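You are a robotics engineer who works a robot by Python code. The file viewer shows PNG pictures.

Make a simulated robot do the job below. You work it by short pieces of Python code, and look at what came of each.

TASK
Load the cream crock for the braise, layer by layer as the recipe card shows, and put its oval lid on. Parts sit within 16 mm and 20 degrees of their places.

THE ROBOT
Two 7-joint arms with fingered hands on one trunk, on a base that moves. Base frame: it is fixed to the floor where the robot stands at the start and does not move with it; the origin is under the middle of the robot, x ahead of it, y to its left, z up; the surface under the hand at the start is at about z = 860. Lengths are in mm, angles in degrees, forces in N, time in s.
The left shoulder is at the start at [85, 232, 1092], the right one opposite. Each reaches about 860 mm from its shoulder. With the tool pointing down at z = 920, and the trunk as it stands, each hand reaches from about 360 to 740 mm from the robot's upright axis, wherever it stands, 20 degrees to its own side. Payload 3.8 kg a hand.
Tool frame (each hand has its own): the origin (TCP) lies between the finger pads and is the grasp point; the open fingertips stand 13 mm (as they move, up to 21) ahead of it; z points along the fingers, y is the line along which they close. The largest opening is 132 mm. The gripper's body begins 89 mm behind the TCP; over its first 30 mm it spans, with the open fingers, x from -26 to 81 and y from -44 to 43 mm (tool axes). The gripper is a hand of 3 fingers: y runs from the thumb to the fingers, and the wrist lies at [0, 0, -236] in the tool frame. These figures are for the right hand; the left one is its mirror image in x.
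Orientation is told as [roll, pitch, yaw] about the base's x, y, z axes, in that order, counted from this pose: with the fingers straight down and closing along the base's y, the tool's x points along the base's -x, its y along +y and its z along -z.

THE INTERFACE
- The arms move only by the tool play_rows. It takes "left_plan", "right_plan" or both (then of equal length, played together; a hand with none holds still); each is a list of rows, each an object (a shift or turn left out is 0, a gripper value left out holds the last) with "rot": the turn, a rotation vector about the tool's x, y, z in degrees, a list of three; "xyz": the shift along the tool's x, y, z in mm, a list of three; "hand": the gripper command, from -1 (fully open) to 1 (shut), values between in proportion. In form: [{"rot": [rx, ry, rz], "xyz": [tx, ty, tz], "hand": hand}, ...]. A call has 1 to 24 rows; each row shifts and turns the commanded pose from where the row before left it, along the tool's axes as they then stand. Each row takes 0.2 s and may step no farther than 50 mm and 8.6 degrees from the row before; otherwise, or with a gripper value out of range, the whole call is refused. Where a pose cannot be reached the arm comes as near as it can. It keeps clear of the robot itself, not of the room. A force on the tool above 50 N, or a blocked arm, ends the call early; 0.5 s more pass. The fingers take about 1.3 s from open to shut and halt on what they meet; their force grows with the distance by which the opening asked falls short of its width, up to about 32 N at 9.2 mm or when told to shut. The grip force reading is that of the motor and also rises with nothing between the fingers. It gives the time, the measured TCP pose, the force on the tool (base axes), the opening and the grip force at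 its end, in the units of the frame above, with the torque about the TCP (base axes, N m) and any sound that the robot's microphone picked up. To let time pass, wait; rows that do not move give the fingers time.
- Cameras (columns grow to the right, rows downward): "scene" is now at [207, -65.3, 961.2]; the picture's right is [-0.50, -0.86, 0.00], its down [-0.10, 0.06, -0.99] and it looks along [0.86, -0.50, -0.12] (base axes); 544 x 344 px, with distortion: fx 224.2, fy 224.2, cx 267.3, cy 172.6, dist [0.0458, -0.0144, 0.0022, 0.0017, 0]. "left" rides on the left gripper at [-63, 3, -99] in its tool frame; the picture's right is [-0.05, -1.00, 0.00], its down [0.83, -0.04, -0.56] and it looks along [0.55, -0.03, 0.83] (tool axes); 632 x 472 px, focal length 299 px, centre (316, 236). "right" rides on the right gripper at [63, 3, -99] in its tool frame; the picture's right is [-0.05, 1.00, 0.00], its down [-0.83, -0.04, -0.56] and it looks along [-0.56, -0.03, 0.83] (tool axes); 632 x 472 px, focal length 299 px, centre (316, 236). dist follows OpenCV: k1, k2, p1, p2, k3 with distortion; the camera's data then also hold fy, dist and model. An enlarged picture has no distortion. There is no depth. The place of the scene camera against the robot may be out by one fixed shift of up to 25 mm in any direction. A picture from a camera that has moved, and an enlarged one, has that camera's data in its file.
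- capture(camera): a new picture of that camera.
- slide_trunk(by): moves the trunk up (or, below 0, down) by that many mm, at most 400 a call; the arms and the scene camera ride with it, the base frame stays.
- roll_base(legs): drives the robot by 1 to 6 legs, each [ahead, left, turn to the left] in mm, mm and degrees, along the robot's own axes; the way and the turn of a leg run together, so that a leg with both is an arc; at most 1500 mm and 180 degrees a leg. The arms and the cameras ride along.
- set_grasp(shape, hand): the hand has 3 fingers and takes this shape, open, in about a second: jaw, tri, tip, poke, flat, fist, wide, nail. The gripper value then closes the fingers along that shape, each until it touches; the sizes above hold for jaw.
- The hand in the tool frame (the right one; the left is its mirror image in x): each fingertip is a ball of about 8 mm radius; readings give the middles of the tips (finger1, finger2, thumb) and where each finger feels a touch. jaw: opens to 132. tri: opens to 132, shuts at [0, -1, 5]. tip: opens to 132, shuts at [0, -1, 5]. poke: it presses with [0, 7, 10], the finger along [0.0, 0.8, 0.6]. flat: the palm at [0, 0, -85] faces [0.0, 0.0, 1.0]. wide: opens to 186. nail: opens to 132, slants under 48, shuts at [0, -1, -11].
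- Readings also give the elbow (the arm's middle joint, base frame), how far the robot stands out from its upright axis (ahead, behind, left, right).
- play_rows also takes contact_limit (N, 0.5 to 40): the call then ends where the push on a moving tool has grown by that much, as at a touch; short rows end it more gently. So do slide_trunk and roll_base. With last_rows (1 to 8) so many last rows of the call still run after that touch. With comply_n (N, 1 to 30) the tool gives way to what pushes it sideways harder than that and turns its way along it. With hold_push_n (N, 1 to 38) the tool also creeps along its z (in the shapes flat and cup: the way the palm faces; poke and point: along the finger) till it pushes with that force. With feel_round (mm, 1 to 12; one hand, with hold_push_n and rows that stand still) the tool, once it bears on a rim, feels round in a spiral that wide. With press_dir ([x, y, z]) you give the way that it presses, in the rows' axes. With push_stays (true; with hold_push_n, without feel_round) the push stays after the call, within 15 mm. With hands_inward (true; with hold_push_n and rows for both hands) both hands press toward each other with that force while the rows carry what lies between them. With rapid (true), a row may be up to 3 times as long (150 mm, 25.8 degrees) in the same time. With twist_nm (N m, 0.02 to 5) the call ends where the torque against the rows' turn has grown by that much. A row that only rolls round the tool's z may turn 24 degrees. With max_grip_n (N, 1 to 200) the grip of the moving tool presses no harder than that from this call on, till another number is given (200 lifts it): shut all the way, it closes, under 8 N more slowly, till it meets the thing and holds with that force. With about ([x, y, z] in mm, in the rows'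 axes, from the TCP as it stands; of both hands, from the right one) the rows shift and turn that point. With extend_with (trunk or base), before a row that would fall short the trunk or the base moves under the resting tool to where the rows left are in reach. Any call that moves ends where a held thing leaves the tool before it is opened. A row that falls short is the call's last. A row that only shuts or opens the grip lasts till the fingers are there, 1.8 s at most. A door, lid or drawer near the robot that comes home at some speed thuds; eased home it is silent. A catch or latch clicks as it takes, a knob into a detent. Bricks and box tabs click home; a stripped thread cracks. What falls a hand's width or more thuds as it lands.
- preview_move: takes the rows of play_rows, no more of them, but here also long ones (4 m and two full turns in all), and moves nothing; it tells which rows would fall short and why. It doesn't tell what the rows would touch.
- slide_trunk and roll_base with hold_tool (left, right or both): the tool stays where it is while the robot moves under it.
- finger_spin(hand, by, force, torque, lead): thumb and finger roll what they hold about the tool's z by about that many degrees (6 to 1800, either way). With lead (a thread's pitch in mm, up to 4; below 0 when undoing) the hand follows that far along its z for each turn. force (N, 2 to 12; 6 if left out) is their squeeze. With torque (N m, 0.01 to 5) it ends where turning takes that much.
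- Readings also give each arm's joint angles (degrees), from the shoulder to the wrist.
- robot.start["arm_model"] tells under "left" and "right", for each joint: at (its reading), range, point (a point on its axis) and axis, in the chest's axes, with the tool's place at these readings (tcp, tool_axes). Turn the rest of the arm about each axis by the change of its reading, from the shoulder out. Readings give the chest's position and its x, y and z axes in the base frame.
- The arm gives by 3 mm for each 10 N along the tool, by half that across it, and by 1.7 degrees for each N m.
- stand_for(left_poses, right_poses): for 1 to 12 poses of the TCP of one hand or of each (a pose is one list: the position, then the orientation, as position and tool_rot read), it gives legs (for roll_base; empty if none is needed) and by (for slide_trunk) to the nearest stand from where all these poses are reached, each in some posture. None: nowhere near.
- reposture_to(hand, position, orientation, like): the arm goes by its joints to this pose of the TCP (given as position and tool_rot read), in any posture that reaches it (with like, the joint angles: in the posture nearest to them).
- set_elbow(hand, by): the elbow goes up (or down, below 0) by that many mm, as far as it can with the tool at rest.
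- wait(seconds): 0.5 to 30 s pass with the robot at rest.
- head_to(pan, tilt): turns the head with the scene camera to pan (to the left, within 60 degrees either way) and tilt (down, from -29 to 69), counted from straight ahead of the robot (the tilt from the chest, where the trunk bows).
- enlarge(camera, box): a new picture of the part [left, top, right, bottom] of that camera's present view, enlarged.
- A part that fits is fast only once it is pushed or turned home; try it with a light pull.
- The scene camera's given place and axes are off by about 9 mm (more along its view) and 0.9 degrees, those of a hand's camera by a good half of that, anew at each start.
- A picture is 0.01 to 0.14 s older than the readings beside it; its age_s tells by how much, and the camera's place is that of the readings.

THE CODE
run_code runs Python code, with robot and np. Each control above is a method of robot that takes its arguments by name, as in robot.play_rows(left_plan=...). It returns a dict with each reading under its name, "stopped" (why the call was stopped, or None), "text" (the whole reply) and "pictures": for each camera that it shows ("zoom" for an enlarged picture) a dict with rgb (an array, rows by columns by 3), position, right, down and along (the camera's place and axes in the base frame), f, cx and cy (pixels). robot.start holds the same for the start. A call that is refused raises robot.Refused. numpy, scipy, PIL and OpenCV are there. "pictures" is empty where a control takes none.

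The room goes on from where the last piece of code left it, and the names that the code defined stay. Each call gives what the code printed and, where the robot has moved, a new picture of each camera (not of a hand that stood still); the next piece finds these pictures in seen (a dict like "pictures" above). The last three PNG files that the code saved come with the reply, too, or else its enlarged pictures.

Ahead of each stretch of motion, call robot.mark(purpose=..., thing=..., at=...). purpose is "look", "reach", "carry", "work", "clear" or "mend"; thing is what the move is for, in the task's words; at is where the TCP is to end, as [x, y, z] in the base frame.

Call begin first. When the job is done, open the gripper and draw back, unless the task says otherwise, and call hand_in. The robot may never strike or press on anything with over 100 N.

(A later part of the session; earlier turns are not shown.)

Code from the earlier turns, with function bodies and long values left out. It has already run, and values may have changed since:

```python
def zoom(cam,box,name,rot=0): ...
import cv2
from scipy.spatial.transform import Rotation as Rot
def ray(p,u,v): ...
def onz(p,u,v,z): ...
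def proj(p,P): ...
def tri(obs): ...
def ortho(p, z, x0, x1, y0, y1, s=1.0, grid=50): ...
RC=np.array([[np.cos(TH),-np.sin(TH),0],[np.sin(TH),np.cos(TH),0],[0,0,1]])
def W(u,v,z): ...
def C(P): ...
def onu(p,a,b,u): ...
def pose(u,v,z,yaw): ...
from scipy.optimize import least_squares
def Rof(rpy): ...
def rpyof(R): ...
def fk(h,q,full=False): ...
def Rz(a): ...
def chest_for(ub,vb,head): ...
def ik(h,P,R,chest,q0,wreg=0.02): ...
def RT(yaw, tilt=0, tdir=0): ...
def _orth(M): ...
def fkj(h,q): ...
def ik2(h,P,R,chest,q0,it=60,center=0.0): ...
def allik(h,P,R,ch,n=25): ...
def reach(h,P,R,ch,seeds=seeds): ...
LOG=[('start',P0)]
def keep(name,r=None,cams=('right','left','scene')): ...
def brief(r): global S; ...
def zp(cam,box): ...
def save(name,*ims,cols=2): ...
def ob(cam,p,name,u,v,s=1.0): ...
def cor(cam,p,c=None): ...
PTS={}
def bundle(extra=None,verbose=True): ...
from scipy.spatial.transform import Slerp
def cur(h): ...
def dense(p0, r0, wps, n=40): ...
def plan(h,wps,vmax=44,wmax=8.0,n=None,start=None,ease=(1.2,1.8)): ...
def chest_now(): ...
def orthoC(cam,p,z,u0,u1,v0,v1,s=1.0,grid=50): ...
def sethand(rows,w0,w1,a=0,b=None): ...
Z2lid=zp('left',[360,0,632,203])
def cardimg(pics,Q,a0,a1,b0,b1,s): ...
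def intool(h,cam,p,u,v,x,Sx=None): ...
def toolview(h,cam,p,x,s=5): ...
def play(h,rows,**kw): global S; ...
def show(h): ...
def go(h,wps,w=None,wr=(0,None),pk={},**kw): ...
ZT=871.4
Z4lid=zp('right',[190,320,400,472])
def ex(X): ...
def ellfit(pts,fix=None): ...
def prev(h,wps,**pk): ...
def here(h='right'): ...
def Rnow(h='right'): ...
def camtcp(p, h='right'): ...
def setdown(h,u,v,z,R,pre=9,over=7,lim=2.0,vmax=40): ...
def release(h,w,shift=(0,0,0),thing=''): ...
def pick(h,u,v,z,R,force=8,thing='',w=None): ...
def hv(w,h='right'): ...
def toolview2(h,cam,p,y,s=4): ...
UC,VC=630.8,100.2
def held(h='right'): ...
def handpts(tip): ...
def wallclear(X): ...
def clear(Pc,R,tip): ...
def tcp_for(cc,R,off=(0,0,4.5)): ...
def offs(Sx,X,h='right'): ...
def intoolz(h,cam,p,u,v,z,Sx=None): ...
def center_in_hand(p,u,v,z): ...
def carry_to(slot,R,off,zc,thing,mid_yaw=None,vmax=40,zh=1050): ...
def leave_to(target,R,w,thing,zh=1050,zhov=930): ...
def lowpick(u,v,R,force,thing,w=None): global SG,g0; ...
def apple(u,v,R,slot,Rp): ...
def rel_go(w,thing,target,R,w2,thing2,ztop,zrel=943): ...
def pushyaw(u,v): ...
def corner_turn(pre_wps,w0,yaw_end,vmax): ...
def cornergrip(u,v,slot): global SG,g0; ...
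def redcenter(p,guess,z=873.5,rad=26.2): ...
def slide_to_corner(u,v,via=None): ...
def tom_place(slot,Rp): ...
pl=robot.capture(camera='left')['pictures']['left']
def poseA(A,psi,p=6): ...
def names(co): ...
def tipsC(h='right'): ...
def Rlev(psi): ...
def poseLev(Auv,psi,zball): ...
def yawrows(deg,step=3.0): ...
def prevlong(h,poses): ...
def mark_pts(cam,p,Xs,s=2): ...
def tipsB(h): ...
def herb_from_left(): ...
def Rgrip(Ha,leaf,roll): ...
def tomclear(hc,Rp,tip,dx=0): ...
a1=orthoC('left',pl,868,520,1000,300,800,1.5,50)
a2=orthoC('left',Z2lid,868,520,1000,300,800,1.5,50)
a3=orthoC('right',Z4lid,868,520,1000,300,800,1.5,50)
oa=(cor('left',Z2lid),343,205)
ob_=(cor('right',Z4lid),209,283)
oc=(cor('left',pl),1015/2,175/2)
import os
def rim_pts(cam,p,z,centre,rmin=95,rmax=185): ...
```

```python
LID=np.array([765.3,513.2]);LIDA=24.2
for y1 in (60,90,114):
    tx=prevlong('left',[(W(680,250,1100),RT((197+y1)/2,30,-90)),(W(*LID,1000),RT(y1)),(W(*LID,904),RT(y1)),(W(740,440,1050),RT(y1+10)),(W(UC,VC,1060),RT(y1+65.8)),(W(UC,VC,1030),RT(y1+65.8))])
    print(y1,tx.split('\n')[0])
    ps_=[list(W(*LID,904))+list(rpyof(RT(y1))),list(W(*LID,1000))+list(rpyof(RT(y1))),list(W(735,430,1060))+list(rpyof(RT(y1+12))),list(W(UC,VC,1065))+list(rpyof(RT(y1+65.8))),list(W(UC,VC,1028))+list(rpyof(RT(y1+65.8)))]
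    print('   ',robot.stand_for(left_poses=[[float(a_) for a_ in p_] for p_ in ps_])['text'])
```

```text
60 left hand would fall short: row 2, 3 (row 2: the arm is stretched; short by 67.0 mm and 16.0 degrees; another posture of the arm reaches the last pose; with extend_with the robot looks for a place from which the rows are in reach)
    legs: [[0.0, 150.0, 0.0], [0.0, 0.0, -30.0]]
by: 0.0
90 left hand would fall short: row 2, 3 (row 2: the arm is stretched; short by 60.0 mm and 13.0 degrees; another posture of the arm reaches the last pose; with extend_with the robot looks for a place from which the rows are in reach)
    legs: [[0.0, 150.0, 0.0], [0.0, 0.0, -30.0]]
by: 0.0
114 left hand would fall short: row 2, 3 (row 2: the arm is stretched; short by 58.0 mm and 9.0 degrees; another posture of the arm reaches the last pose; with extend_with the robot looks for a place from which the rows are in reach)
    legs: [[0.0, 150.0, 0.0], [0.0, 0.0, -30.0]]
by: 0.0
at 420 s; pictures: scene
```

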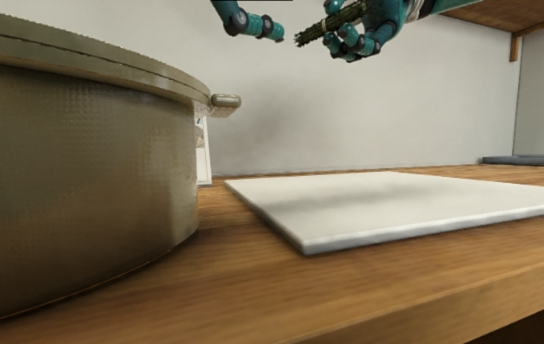

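```python
Rp=RT(180,5,-90)
sl=Slerp([0,1],Rot.from_matrix([Rnow(),Rp]))
wR=[(W(626,10,1078),sl(0.7).as_matrix(),55),(W(UC-4.5,VC+1,1030),Rp,20),(W(UC-4.5,VC+1,985),Rp)]
RLp=RT(124.8,0,0);sll=Slerp([0,1],Rot.from_matrix([Rnow('left'),RLp]))
wL=[(W(660,150,1110),sll(0.5).as_matrix(),80),(W(682,365,1070),RLp)]
n_=max(len(plan('right',wR,vmax=30,wmax=6.5,ease=(3,3))[0]),len(plan('left',wL,vmax=44,wmax=8,ease=(1.2,2.5))[0]));print(n_)
rR,PR_,RR_=plan('right',wR,n=n_,ease=(3,3));rL,PL_,RL_=plan('left',wL,n=n_-2,ease=(1.2,2.5))
rL+= [{},{}]
for k_,r_ in enumerate(rL): r_['hand']=hv(40+(62-40)*min(1,(k_+1)/8),'left')
print(max(np.linalg.norm(r_.get('xyz',[0])) for r_ in rR+rL),max(np.linalg.norm(r_.get('rot',[0])) for r_ in rR+rL))
print([int(C(a_)[1]-C(b_)[1]) for a_,b_ in zip(PL_,PR_)])
print([int(min((hp@(RC.T@r_).T+C(p_))[:,2].min() for hp in handpts(16).values())) for p_,r_ in zip(PR_,RR_)],[int(C(p_)[1]) for p_ in PR_])
tx=robot.preview_move(left_plan=rL,right_plan=rR)['text'];print(tx)
if 'every row is in reach' in tx and n_<=24:
    robot.mark(purpose='carry',thing='herb bundle',at=list(W(UC-4.5,VC+1,942)))
    S=robot.play_rows(left_plan=rL,right_plan=rR);show('right');show('left')
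    prH=robot.capture(camera='right')['pictures']['right']
    save('oH.png',orthoC('right',prH,944,520,740,-20,220,4.0,20))
```

```text
16
46.8594275786634 8.519558028442555
[76, 109, 132, 151, 170, 188, 207, 219, 230, 241, 252, 264, 263, 263]
[1057, 1058, 1059, 1058, 1057, 1057, 1057, 1056, 1054, 1050, 1041, 1030, 1016, 992, 975, 969] [-214, -200, -177, -149, -121, -93, -65, -37, -10, 16, 43, 69, 93, 101, 101, 101]
every row is in reach
left fingertips at the last pose, as now bent (base frame): [[741.0, 80.0, 1065.0], [746.0, 56.0, 1066.0], [800.0, 80.0, 1067.0]]
right fingertips at the last pose, as now bent (base frame): [[623.0, -165.0, 981.0], [601.0, -155.0, 981.0], [623.0, -133.0, 979.0]]
t 423.3 stop: None | C [626.6 101.9 984.4] rpyC [ 5.100e+00  1.000e-01 -1.799e+02] F [ 0.8 -0.1  0.4] w 12.0 gf 8.1 q [146.0, 33.0, -95.0, 83.0, -59.0, 87.0, -4.0] {'right_touch': [[12.0, 7.2, 5.3], [-10.9, 6.7, 5.0], [-1.0, -9.1, 4.8]]}
t 423.3 stop: None | C [ 684.3  365.  1070.8] rpyC [0.000e+00 1.000e-01 1.246e+02] F [-0.  -0.2  0.8] w 61.2 gf 0.0 q [145.0, 72.0, -101.0, 74.0, -64.0, 100.0, 54.0] {'right_touch': [[12.0, 7.2, 5.3], [-10.9, 6.7, 5.0], [-1.0, -9.1, 4.8]]}
at 423 s; pictures: scene, right, left, oH.png
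```

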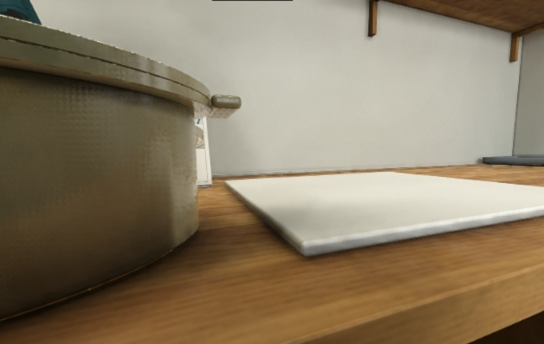

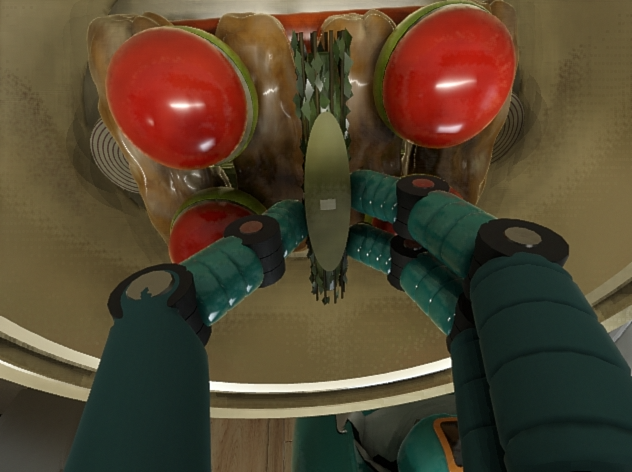

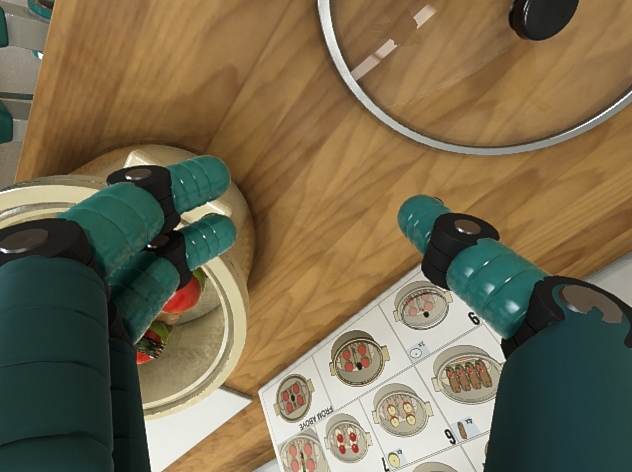

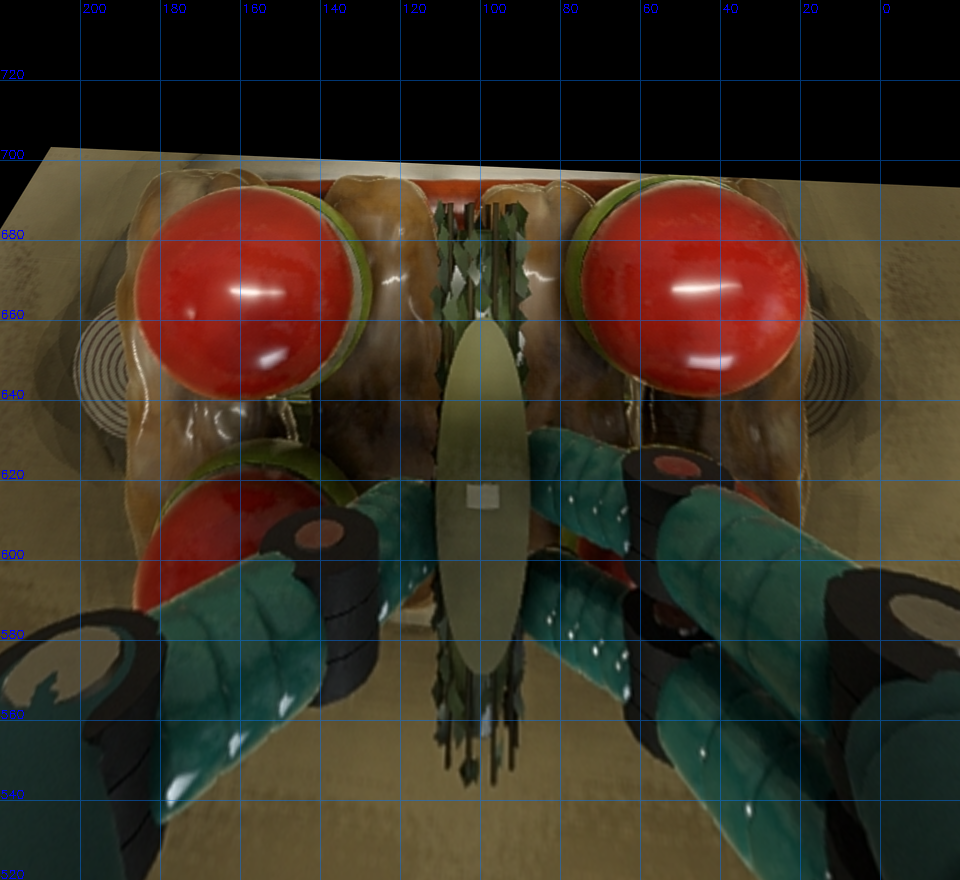

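```python
TOM=[np.array([667,156.,942]),np.array([668,48.,942]),np.array([596.5,156.,942]),np.array([596.5,46.5,942])]
for roll in (5,8):
    for z_ in (934,937,940):
        print(roll,z_,[tomclear((UC+8,103,z_),RT(180,roll,-90),tp,dx=11.5) for tp in (15.5,20)])
Rp=RT(180,7,-90)
tP=np.array([UC+8,103,938.])-RC.T@Rp@np.array([11.5,-1.0,5.0]);print(tP)
go('right',[(W(tP[0],tP[1],tP[2]+14),Rp)],pk=dict(vmax=12,ease=(1,2)))
if not S['stopped']: go('right',[(W(*tP),Rp)],pk=dict(vmax=3.5,ease=(0,0)),contact_limit=1.5)
print(S['right_fingertips'],S.get('right_touch'))
prH2=robot.capture(camera='right')['pictures']['right']
save('oH.png',orthoC('right',prH2,944,520,740,-20,220,4.0,20))
```

```text
5 934 [{'th': 1.4, 'f1': 2.9, 'f2': -1.0, 'body': 60.4, 'low': 923.3}, {'th': 0.4, 'f1': 2.2, 'f2': -1.9, 'body': 60.4, 'low': 922.7}]
5 937 [{'th': 2.6, 'f1': 4.5, 'f2': 0.9, 'body': 63.3, 'low': 926.3}, {'th': 1.6, 'f1': 3.6, 'f2': -0.1, 'body': 63.3, 'low': 925.7}]
5 940 [{'th': 4.1, 'f1': 6.0, 'f2': 2.7, 'body': 66.3, 'low': 929.3}, {'th': 3.1, 'f1': 5.2, 'f2': 1.2, 'body': 66.3, 'low': 928.7}]
8 934 [{'th': 0.3, 'f1': 4.7, 'f2': 1.1, 'body': 57.6, 'low': 922.4}, {'th': -0.7, 'f1': 3.7, 'f2': 0.1, 'body': 57.6, 'low': 921.5}]
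8 937 [{'th': 1.3, 'f1': 6.0, 'f2': 2.8, 'body': 60.6, 'low': 925.4}, {'th': 0.3, 'f1': 5.2, 'f2': 1.2, 'body': 60.6, 'low': 924.5}]
8 940 [{'th': 2.6, 'f1': 7.6, 'f2': 4.6, 'body': 63.5, 'low': 928.4}, {'th': 1.6, 'f1': 6.0, 'f2': 1.2, 'body': 63.5, 'low': 927.5}]
[627.3        102.61680057 943.0846001 ]
t 424.3 stop: None | C [628.8 102.5 957.7] rpyC [ 6.800e+00  1.000e-01 -1.799e+02] F [-0.8 -0.3  0.2] w 12.0 gf 7.8 q [144.0, 32.0, -96.0, 83.0, -60.0, 86.0, -3.0] {'right_touch': [[13.1, 7.1, 5.3], [-11.0, 7.1, 4.9], [-0.6, -9.4, 5.2]]}
t 426.1 stop: stopped in row 5 (right hand): the force on the tool changed by as much as was asked; the commanded pose now lies on the row's line, as far along as the tool got | C [625.8 103.3 944.7] rpyC [  7.1   0.  179.9] F [0.1 0.9 0. ] w 12.2 gf 8.1 q [143.0, 31.0, -96.0, 84.0, -61.0, 85.0, -2.0] {'right_touch': [[12.6, 7.4, 4.7], [-11.0, 7.2, 5.2], [-1.0, -8.6, 5.1]]}
[[12.2, 13.3, 4.6], [-12.5, 12.8, 5.1], [0.3, -15.2, 3.8]] [[12.6, 7.4, 4.7], [-11.0, 7.2, 5.2], [-1.0, -8.6, 5.1]]
at 426 s; pictures: scene, right, oH.png
```

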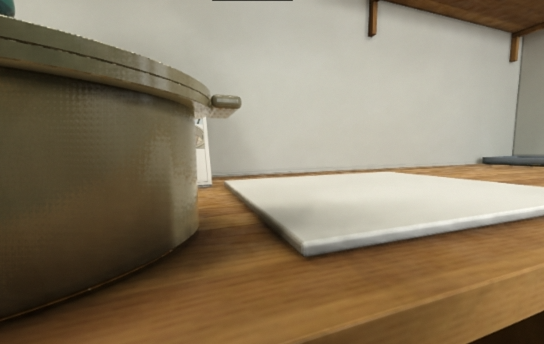

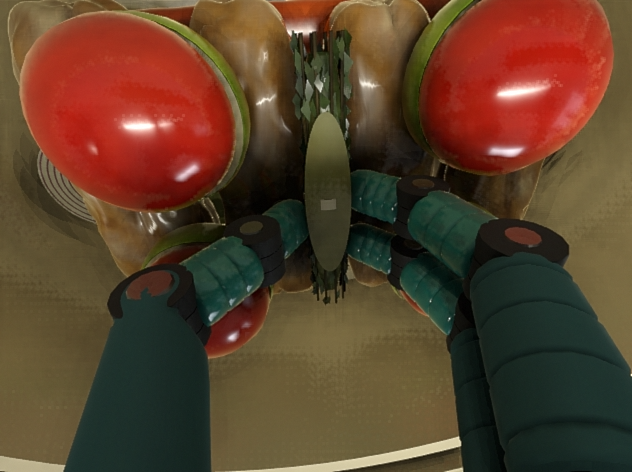

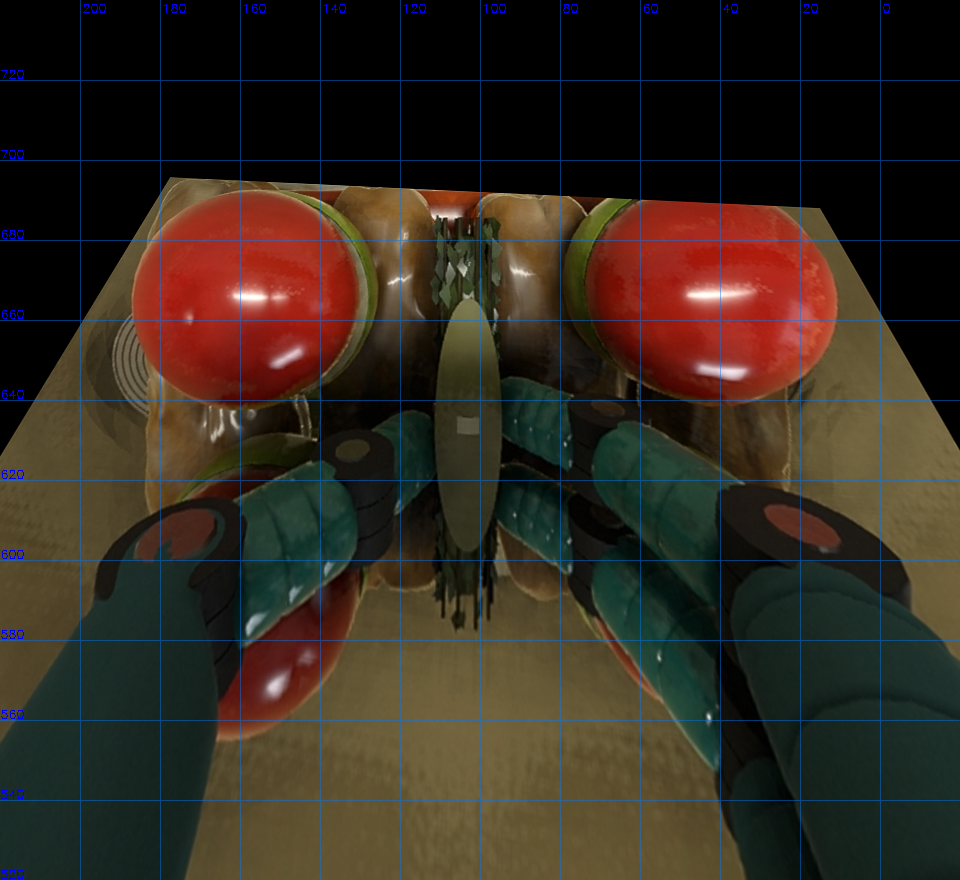

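```python
c_=here();robot.mark(purpose='clear',thing='herb bundle',at=list(W(c_[0],c_[1],1040)))
play('right',[{'hand':hv(23)}])
print(S['right_fingertips'],S.get('right_touch'))
if S.get('right_touch') is None:
    go('right',[(W(c_[0]+2,c_[1],c_[2]+25),Rnow(),10),(W(c_[0]+2,c_[1],c_[2]+62),Rnow())],pk=dict(vmax=16,ease=(2,1)))
prH3=robot.capture(camera='right')['pictures']['right'];LOG.append(('herbdone',{'right':prH3}))
save('oH.png',orthoC('right',prH3,935,520,740,-20,220,4.0,20))
```

```text
t 427.3 stop: None | C [625.7 103.4 945. ] rpyC [  7.1   0.  179.9] F [ 0.4 -0.4  0.6] w 22.8 gf 0.0 q [143.0, 31.0, -96.0, 84.0, -61.0, 85.0, -2.0] {'right_touch': [None, None, [1.2, -22.8, 14.2]]}
[[12.1, 19.4, 4.0], [-12.2, 18.0, 4.1], [0.4, -21.0, 3.9]] [None, None, [1.2, -22.8, 14.2]]
at 428 s; pictures: scene, right, oH.png
```

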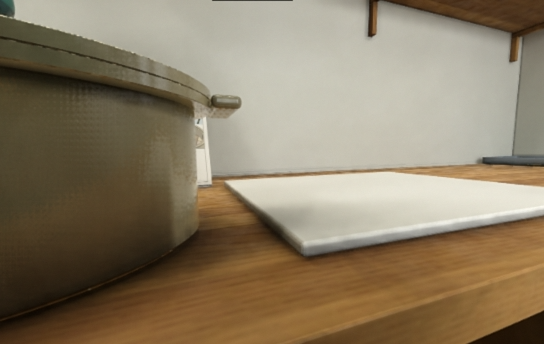

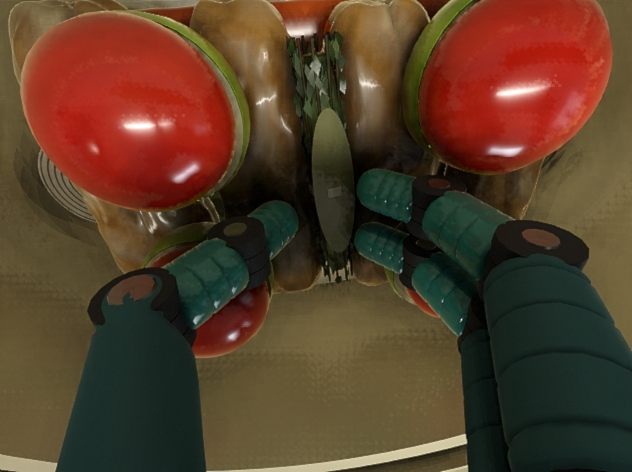

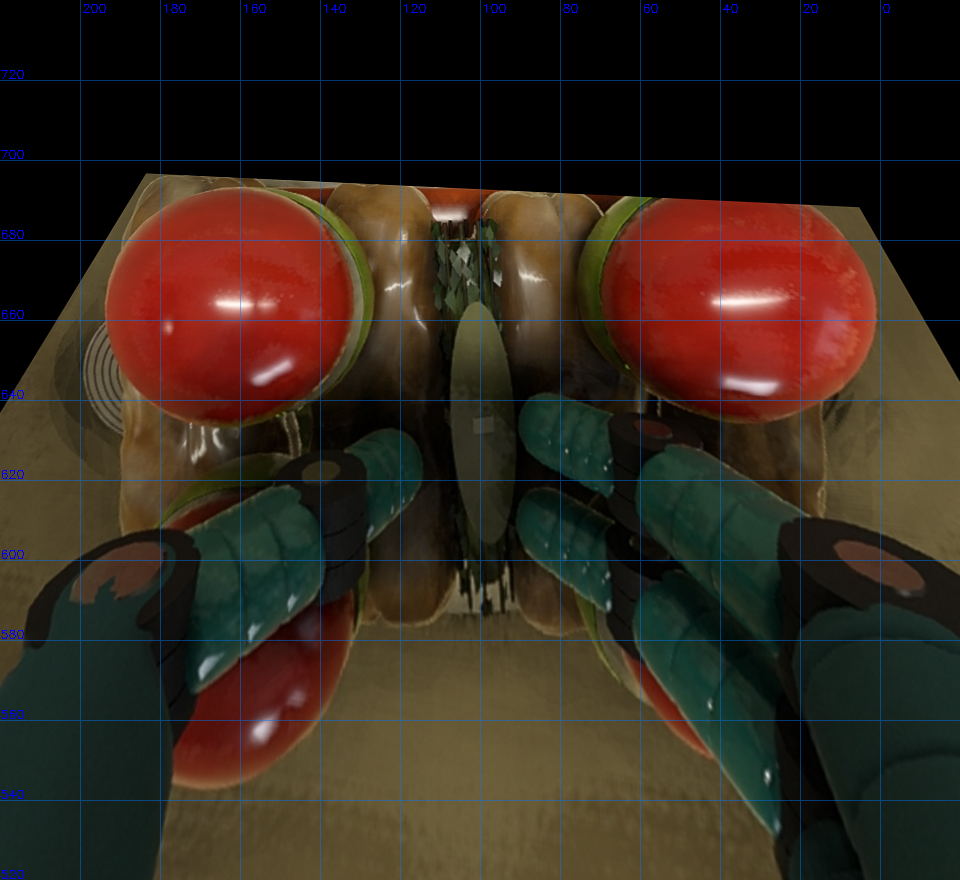

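```python
c_=here()
go('right',[(W(c_[0]+1.5,c_[1],c_[2]+25),Rnow(),10),(W(c_[0],c_[1]-6,1062),RT(176,3,-90))],w=100,wr=(4,8),pk=dict(vmax=24,ease=(2.5,1.5)))
prH4=robot.capture(camera='right')['pictures']['right'];LOG.append(('herbabove',{'right':prH4}))
zH=zp('right',[200,20,450,207])
save('oH.png',orthoC('right',prH4,935,520,740,-20,220,4.0,20));save('zH.png',cv2.resize(zH['rgb'],None,fx=2,fy=2,interpolation=cv2.INTER_CUBIC))
```

```text
t 429.5 stop: None | C [ 628.2   97.6 1060.8] rpyC [  3.2   0.2 175.9] F [-0.3 -0.3  0.3] w 78.1 gf 0.1 q [150.0, 35.0, -90.0, 78.0, -55.0, 95.0, -3.0] {}
at 429 s; pictures: scene, right, oH.png, zH.png
```

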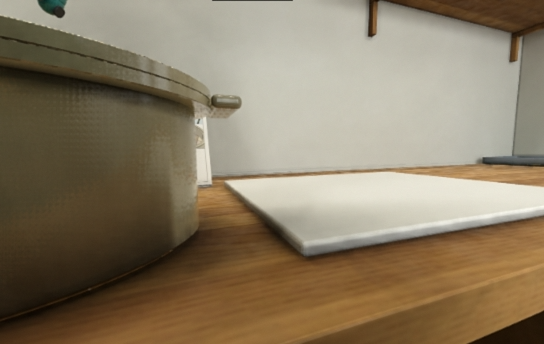

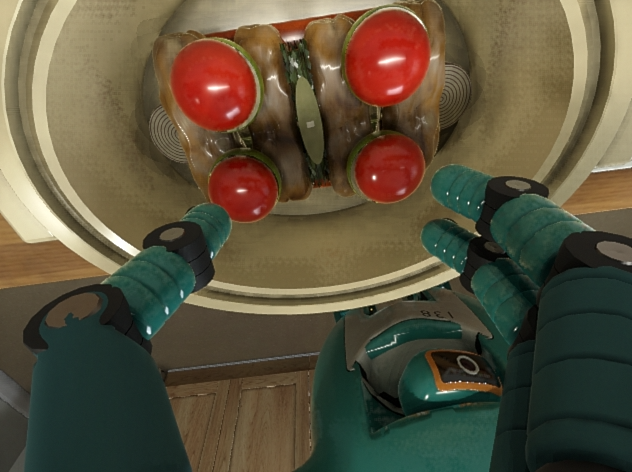

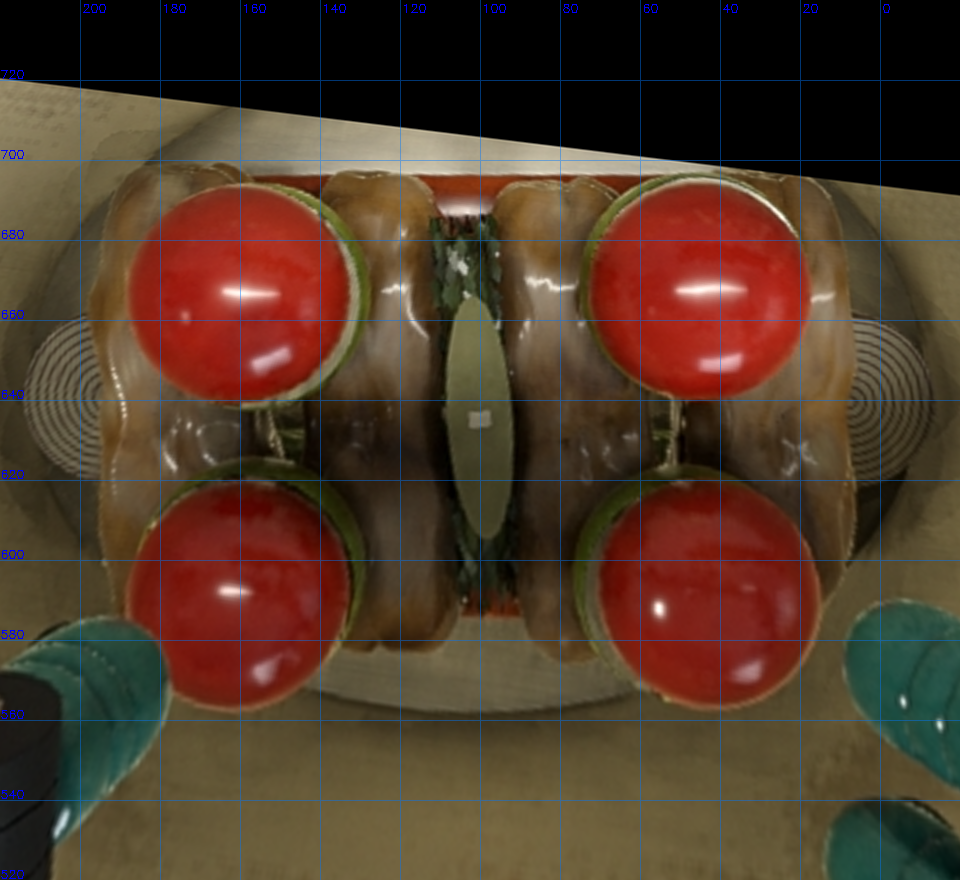

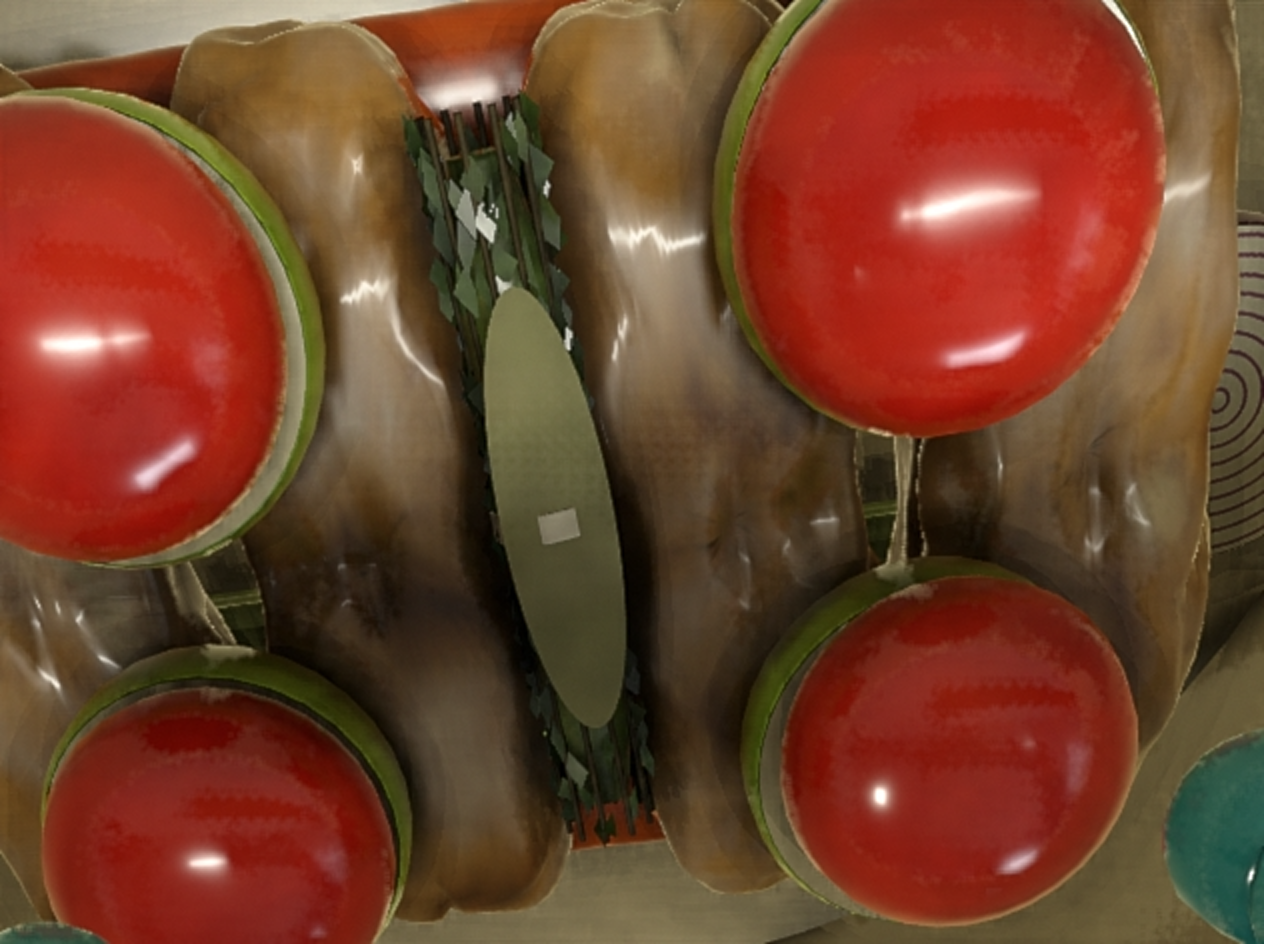

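```python
X,e_=tri([(cor('right',prH3),335,190.5),(cor('right',zH),559/2,526/2)]);print('twine top',C(X).round(1),e_)
for nm,a_,b_ in [('far leaf tip',(329,108),(515/2,287/2)),('near leaf tip',(341,252),(597/2,728/2))]:
    X,e_=tri([(cor('right',prH3),*a_),(cor('right',zH),*b_)]);print(nm,C(X).round(1),np.round(e_,1))
bx,by,bh=S['robot x, y, heading'];print(C([bx,by,0]),bh+22.6)
# crock rim, as seen now, for the lid
o1=orthoC('right',prH4,988,480,780,-100,300,3.0,20);save('rim988.png',o1)
```

```text
twine top [636.5  99.8 939.5] [0.2171144576907319, 0.2171144576907379]
far leaf tip [666.6 101.7 945. ] [0.2 0.2]
near leaf tip [606.6  97.9 938.3] [0.5 0.5]
[179.71342228 -27.87769451   0.        ] 10.600000000000001
at 429 s; pictures: rim988.png
```

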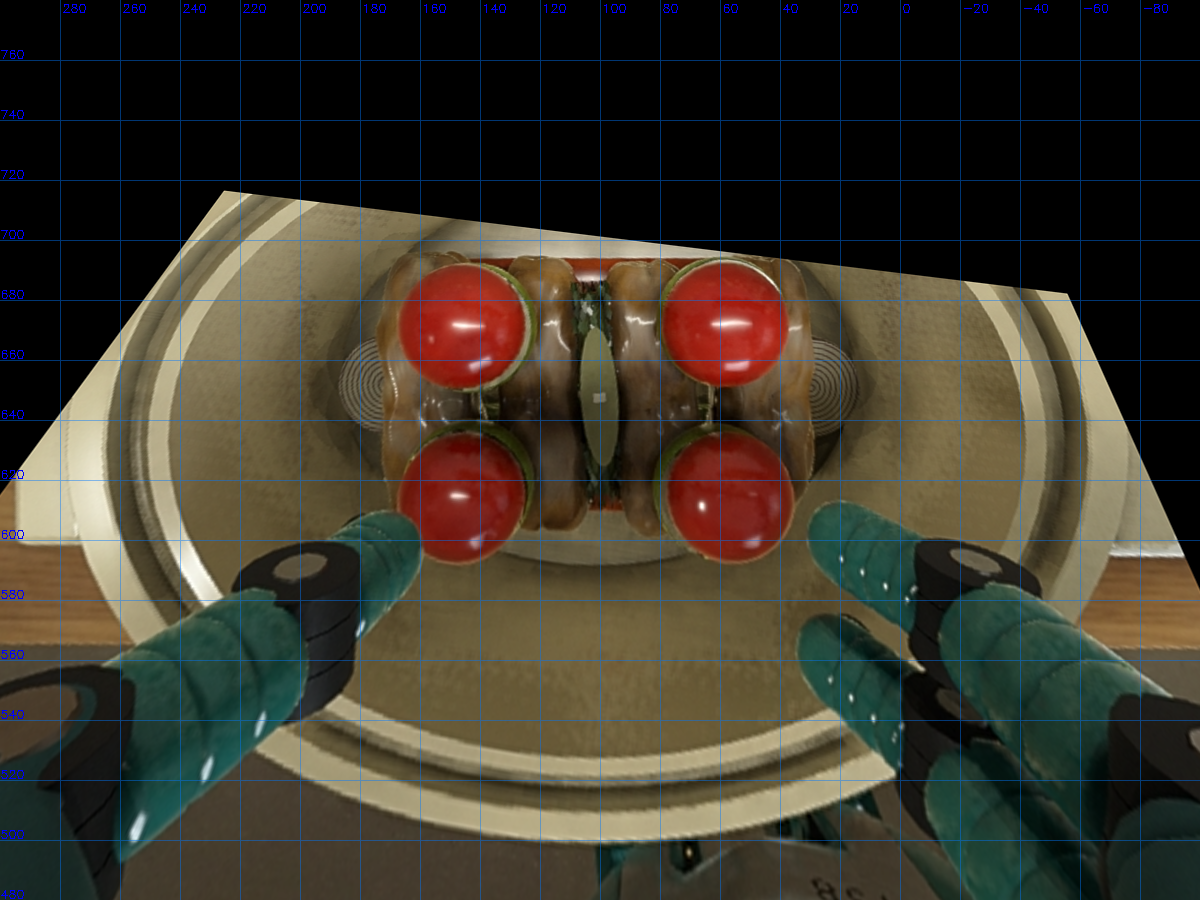

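```python
c_=here();Rpark=RT(100.6,22,100.6)
wR=[(W(640,-40,1085),Slerp([0,1],Rot.from_matrix([Rnow(),Rpark]))(0.33).as_matrix(),60),(W(671,-317,1085),Rpark)]
if prev('right',wR):
    robot.mark(purpose='clear',thing='right hand away from the crock',at=list(W(671,-317,1085)))
    go('right',wR,w=132,wr=(0,5),pk=dict(ease=(1.2,2)))
    robot.mark(purpose='reach',thing='oval lid',at=list(W(*LID,904)))
    S=robot.roll_base(legs=[[21,227,-10.6]]);show('right');show('left')
    bx,by,bh=S['robot x, y, heading'];print(C([bx,by,0]),bh+22.6,S['stands out'])
```

```text
t 432.4 stop: None | C [ 667.8 -318.8 1085.3] rpyC [ 1.000e-01 -2.230e+01  1.005e+02] F [-0.7 -0.3  0. ] w 131.6 gf 0.2 q [147.0, 106.0, -95.0, 94.0, -50.0, 102.0, 26.0] {}
t 435.3 stop: None | C [ 606.6 -176.7 1085.3] rpyC [  0.1 -22.2  90. ] F [0.5 0.4 0.3] w 131.6 gf 0.1 q [147.0, 106.0, -95.0, 94.0, -50.0, 102.0, 26.0] {}
t 435.3 stop: None | C [ 746.3  491.6 1070.2] rpyC [1.000e-01 1.000e-01 1.139e+02] F [-1.6  0.3 -0.1] w 61.2 gf 0.1 q [146.0, 72.0, -101.0, 74.0, -64.0, 100.0, 54.0] {}
[177.76784022 195.63837809   0.        ] -0.6999999999999993 [639.0, 280.0, 494.0, 598.0]
at 435 s; pictures: scene, right, left
```

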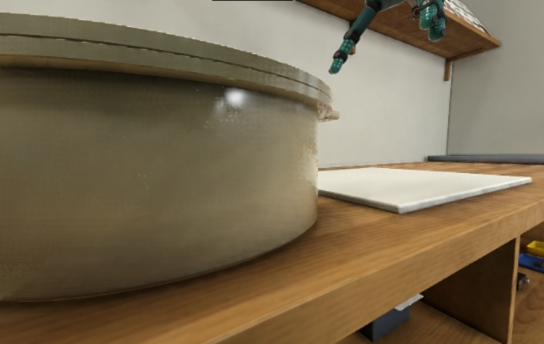

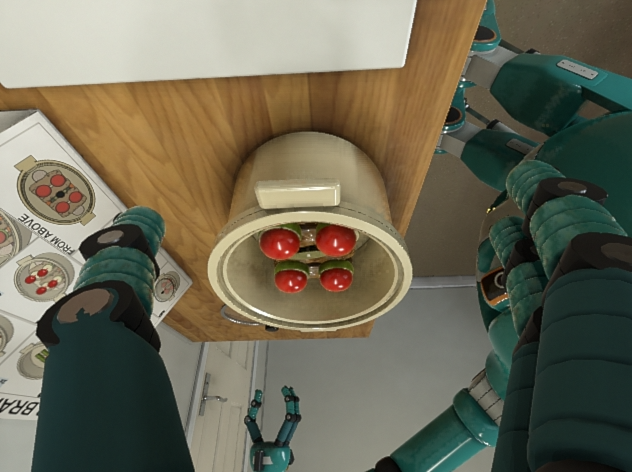

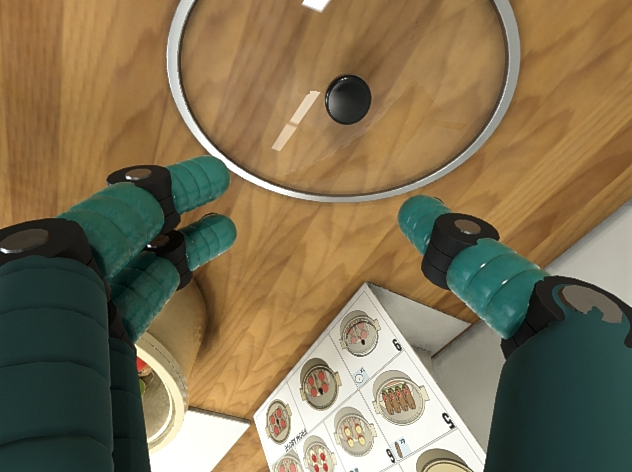

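```python
plA=seen['left'];prA=seen['right']
zk=zp('left',[308,70,388,130]);zc1=zp('right',[195,160,425,340])
im=zc1['rgb'].copy();im=cv2.resize(im,None,fx=2,fy=2,interpolation=cv2.INTER_CUBIC);q_=cor('right',zc1)
th=np.radians(np.arange(0,360,5))
for a_,b_,z_,col in [(143,105,988,(255,0,0)),(168,127,997,(0,0,255)),(155,116,997,(0,160,0))]:
    for uv in proj(q_,np.stack([UC+b_*np.cos(th),VC+a_*np.sin(th),np.full_like(th,z_)],1)@RC.T): cv2.circle(im,(int(2*uv[0]),int(2*uv[1])),2,col,-1)
save('zc1.png',im);save('zk.png',zk)
```

```text
at 435 s; pictures: zc1.png, zk.png
```

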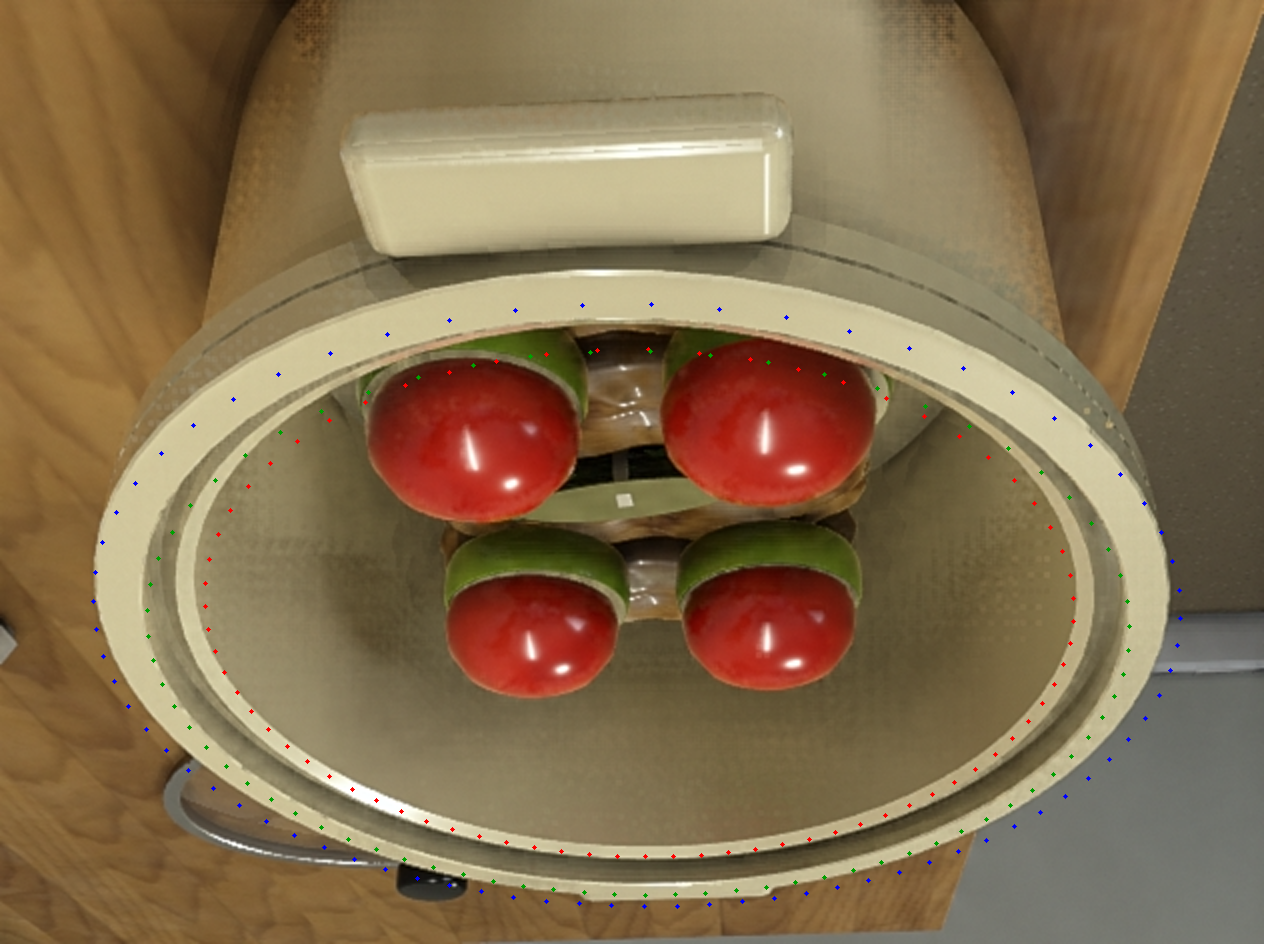

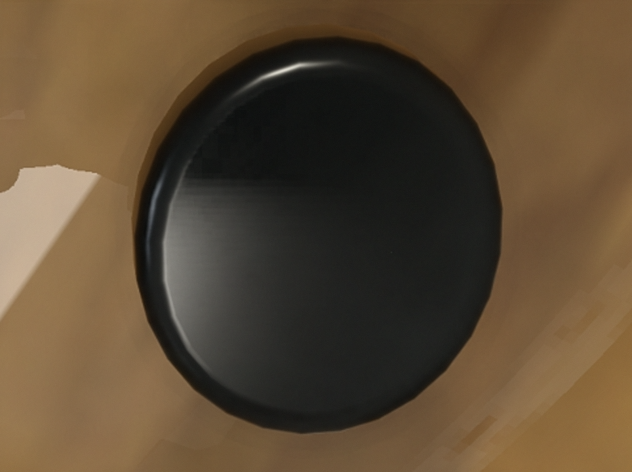

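```python
q_=cor('right',zc1)
print('twine pred',(proj(q_,W(636.5,99.8,939.5))*2).round(),'seen (624,500)')
print('twine on z',C(onz(q_,312,250,939.5)).round(1))
X,e_=tri([(q_,312,250),(cor('right',zH),559/2,526/2),(cor('right',prH3),335,190.5)]);print(C(X).round(1),np.round(e_,1))
print('knob pred (right cam)',(proj(q_,W(765.3,513.4,916.7))*2).round(),'seen (432,886)')
print('knob by left cam',C(onz(cor('left',zk),328,238,916.7)).round(1))
qa=cor('right',prA)
for nm,uv,z_ in [('tray corner',(403,67),ZT),('tray edge',(200,79),ZT),('tray edge',(10,88),ZT),('counter edge',(486,0),860),('counter edge',(441,135),860),('counter edge',(405,235),860),('card corner',(39,111),862),('card corner',(191,282),862)]:
    print(nm,C(onz(qa,*uv,z_)).round(1))
print({k:C(v).round(1) for k,v in PTS.items()})
```

```text
twine pred [624. 513.] seen (624,500)
twine on z [636.   93.1 939.5]
[635.8  99.5 936.3] [0.8 0.6 0.7]
knob pred (right cam) [428. 893.] seen (432,886)
knob by left cam [764.4 513.1 916.7]
tray corner [ 533.4 -123.9  871.4]
tray edge [ 721.8 -124.2  871.4]
tray edge [ 904.6 -126.6  871.4]
counter edge [ 473.1 -167.4  860. ]
counter edge [471.2 -37.  860. ]
counter edge [472.7 171.7 860. ]
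card corner [906.6 -96.3 862. ]
card corner [913.9 322.6 862. ]
{'aFL': array([ 833.9, -195.6,  886.9]), 'aNL': array([ 583.5, -196.6,  887. ]), 'aNR': array([ 578.7, -557.4,  886.8]), 'oL': array([ 865.7, -456.4,  892.7]), 'tFL': array([ 902.1, -132.7,  870.9]), 'tNL': array([ 526.1, -131.6,  871.2])}
at 435 s; pictures: none, as the robot has not moved
```

```python
LID=np.array([764.8,513.2]);RL1=RT(114.2)
RL2=RT(180)
print(prevlong('left',[(W(*LID,990),RL1),(W(*LID,902),RL1),(W(*LID,960),RL1),(W(735,440,1062),RT(125)),(W(UC,VC+20,1065),RL2),(W(UC,VC,1020),RL2)]).split('\n')[0])
go('left',[(W(*LID,985),RL1,30),(W(*LID,930),RL1)],pk=dict(vmax=30,ease=(1.5,2.5)))
plB=robot.capture(camera='left')['pictures']['left'];zk2=zp('left',[240,60,400,200]);save('zk.png',zk2)
```

```text
every row is in reach
t 437.0 stop: None | C [765.8 513.5 929.4] rpyC [ 1.000e-01 -0.000e+00  1.139e+02] F [ 0.1 -0.9 -0.5] w 61.2 gf 0.0 q [133.0, 74.0, -105.0, 80.0, -68.0, 83.0, 53.0] {}
at 437 s; pictures: scene, left, zk.png
```

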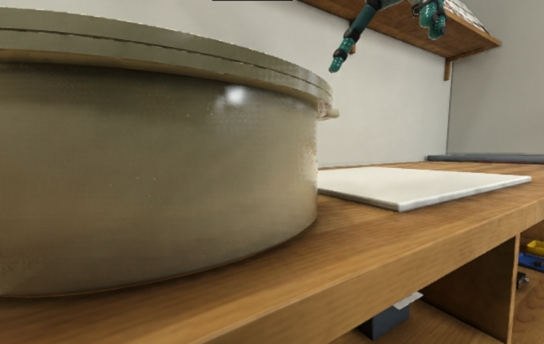

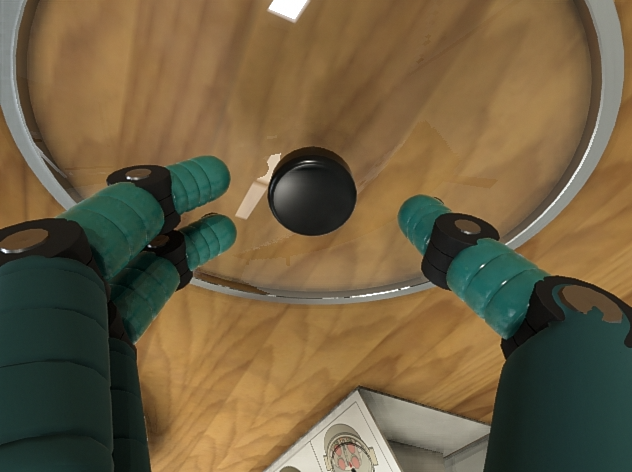

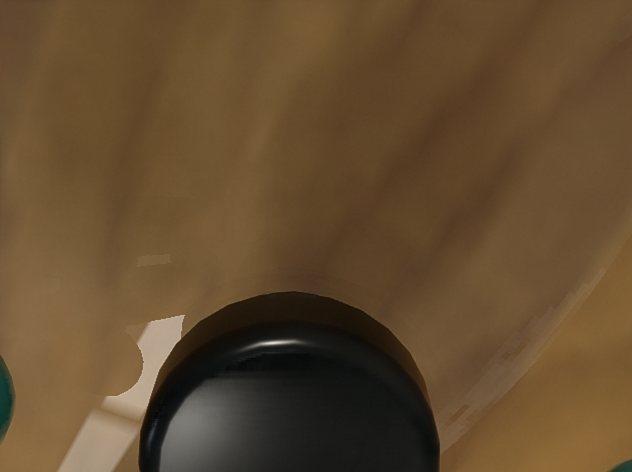

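```python
qB=cor('left',plB)
X,e_=tri([(qB,312,199.5),(cor('left',zk),324,238)]);print('knob',C(X).round(1),np.round(e_,1),C(onz(qB,312,199.5,915.5)).round(1))
print('dia',np.linalg.norm(onz(qB,268,196,914)-onz(qB,356.5,196,914)).round(1))
def fit_rim(cam,p_,z_,centre,x0,which=0.5,**kw):
    o_=rim_pts(cam,p_,z_,centre,**kw);rm=o_[:,1]*(1-which)+o_[:,2]*which
    pts=np.stack([centre[0]+rm*np.cos(o_[:,0]),centre[1]+rm*np.sin(o_[:,0])],1)
    def f_(x_):
        c2,s2=np.cos(x_[4]),np.sin(x_[4]);du=pts[:,0]-x_[0];dv=pts[:,1]-x_[1];U=c2*du+s2*dv;V=-s2*du+c2*dv
        return (np.sqrt((U/x_[2])**2+(V/x_[3])**2)-1)*130
    s_=least_squares(f_,x0,loss='soft_l1',f_scale=0.5);return len(pts),s_.x[:4].round(1),np.degrees(s_.x[4]).round(1),np.abs(s_.fun).mean().round(2)
for z_ in (862,866,870):
    for nm,p_ in (('pl',pl),('A',plA),('B',plB)):
        print(z_,nm,fit_rim('left',p_,z_,(765,513),[765,513,151,112,0.42],which=1.0))
save('lidB.png',orthoC('left',plA,866,590,940,340,690,2.5,20),orthoC('left',plB,866,590,940,340,690,2.5,20))
```

```text
knob [763.3 513.6 922.4] [0.3 0.3] [765.1 510.3 915.5]
dia 37.2
862 pl (37, array([770.2, 513. , 159.2, 116.8]), np.float64(203.9), np.float64(0.14))
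862 A (35, array([764. , 510.8, 160.2, 117.3]), np.float64(24.9), np.float64(0.27))
862 B (22, array([764.4, 509.7, 163.9, 120.7]), np.float64(24.3), np.float64(0.69))
866 pl (37, array([767.5, 512.6, 157.6, 115.7]), np.float64(23.9), np.float64(0.14))
866 A (34, array([763.4, 511.3, 158. , 115.8]), np.float64(24.9), np.float64(0.29))
866 B (21, array([763.9, 511.1, 159.7, 117.8]), np.float64(24.2), np.float64(0.68))
870 pl (36, array([765. , 512.3, 156. , 114.6]), np.float64(23.9), np.float64(0.12))
870 A (35, array([762.8, 511.6, 156. , 114.3]), np.float64(24.9), np.float64(0.3))
870 B (23, array([763.3, 512.6, 155.7, 115. ]), np.float64(24.0), np.float64(0.58))
at 437 s; pictures: lidB.png
```

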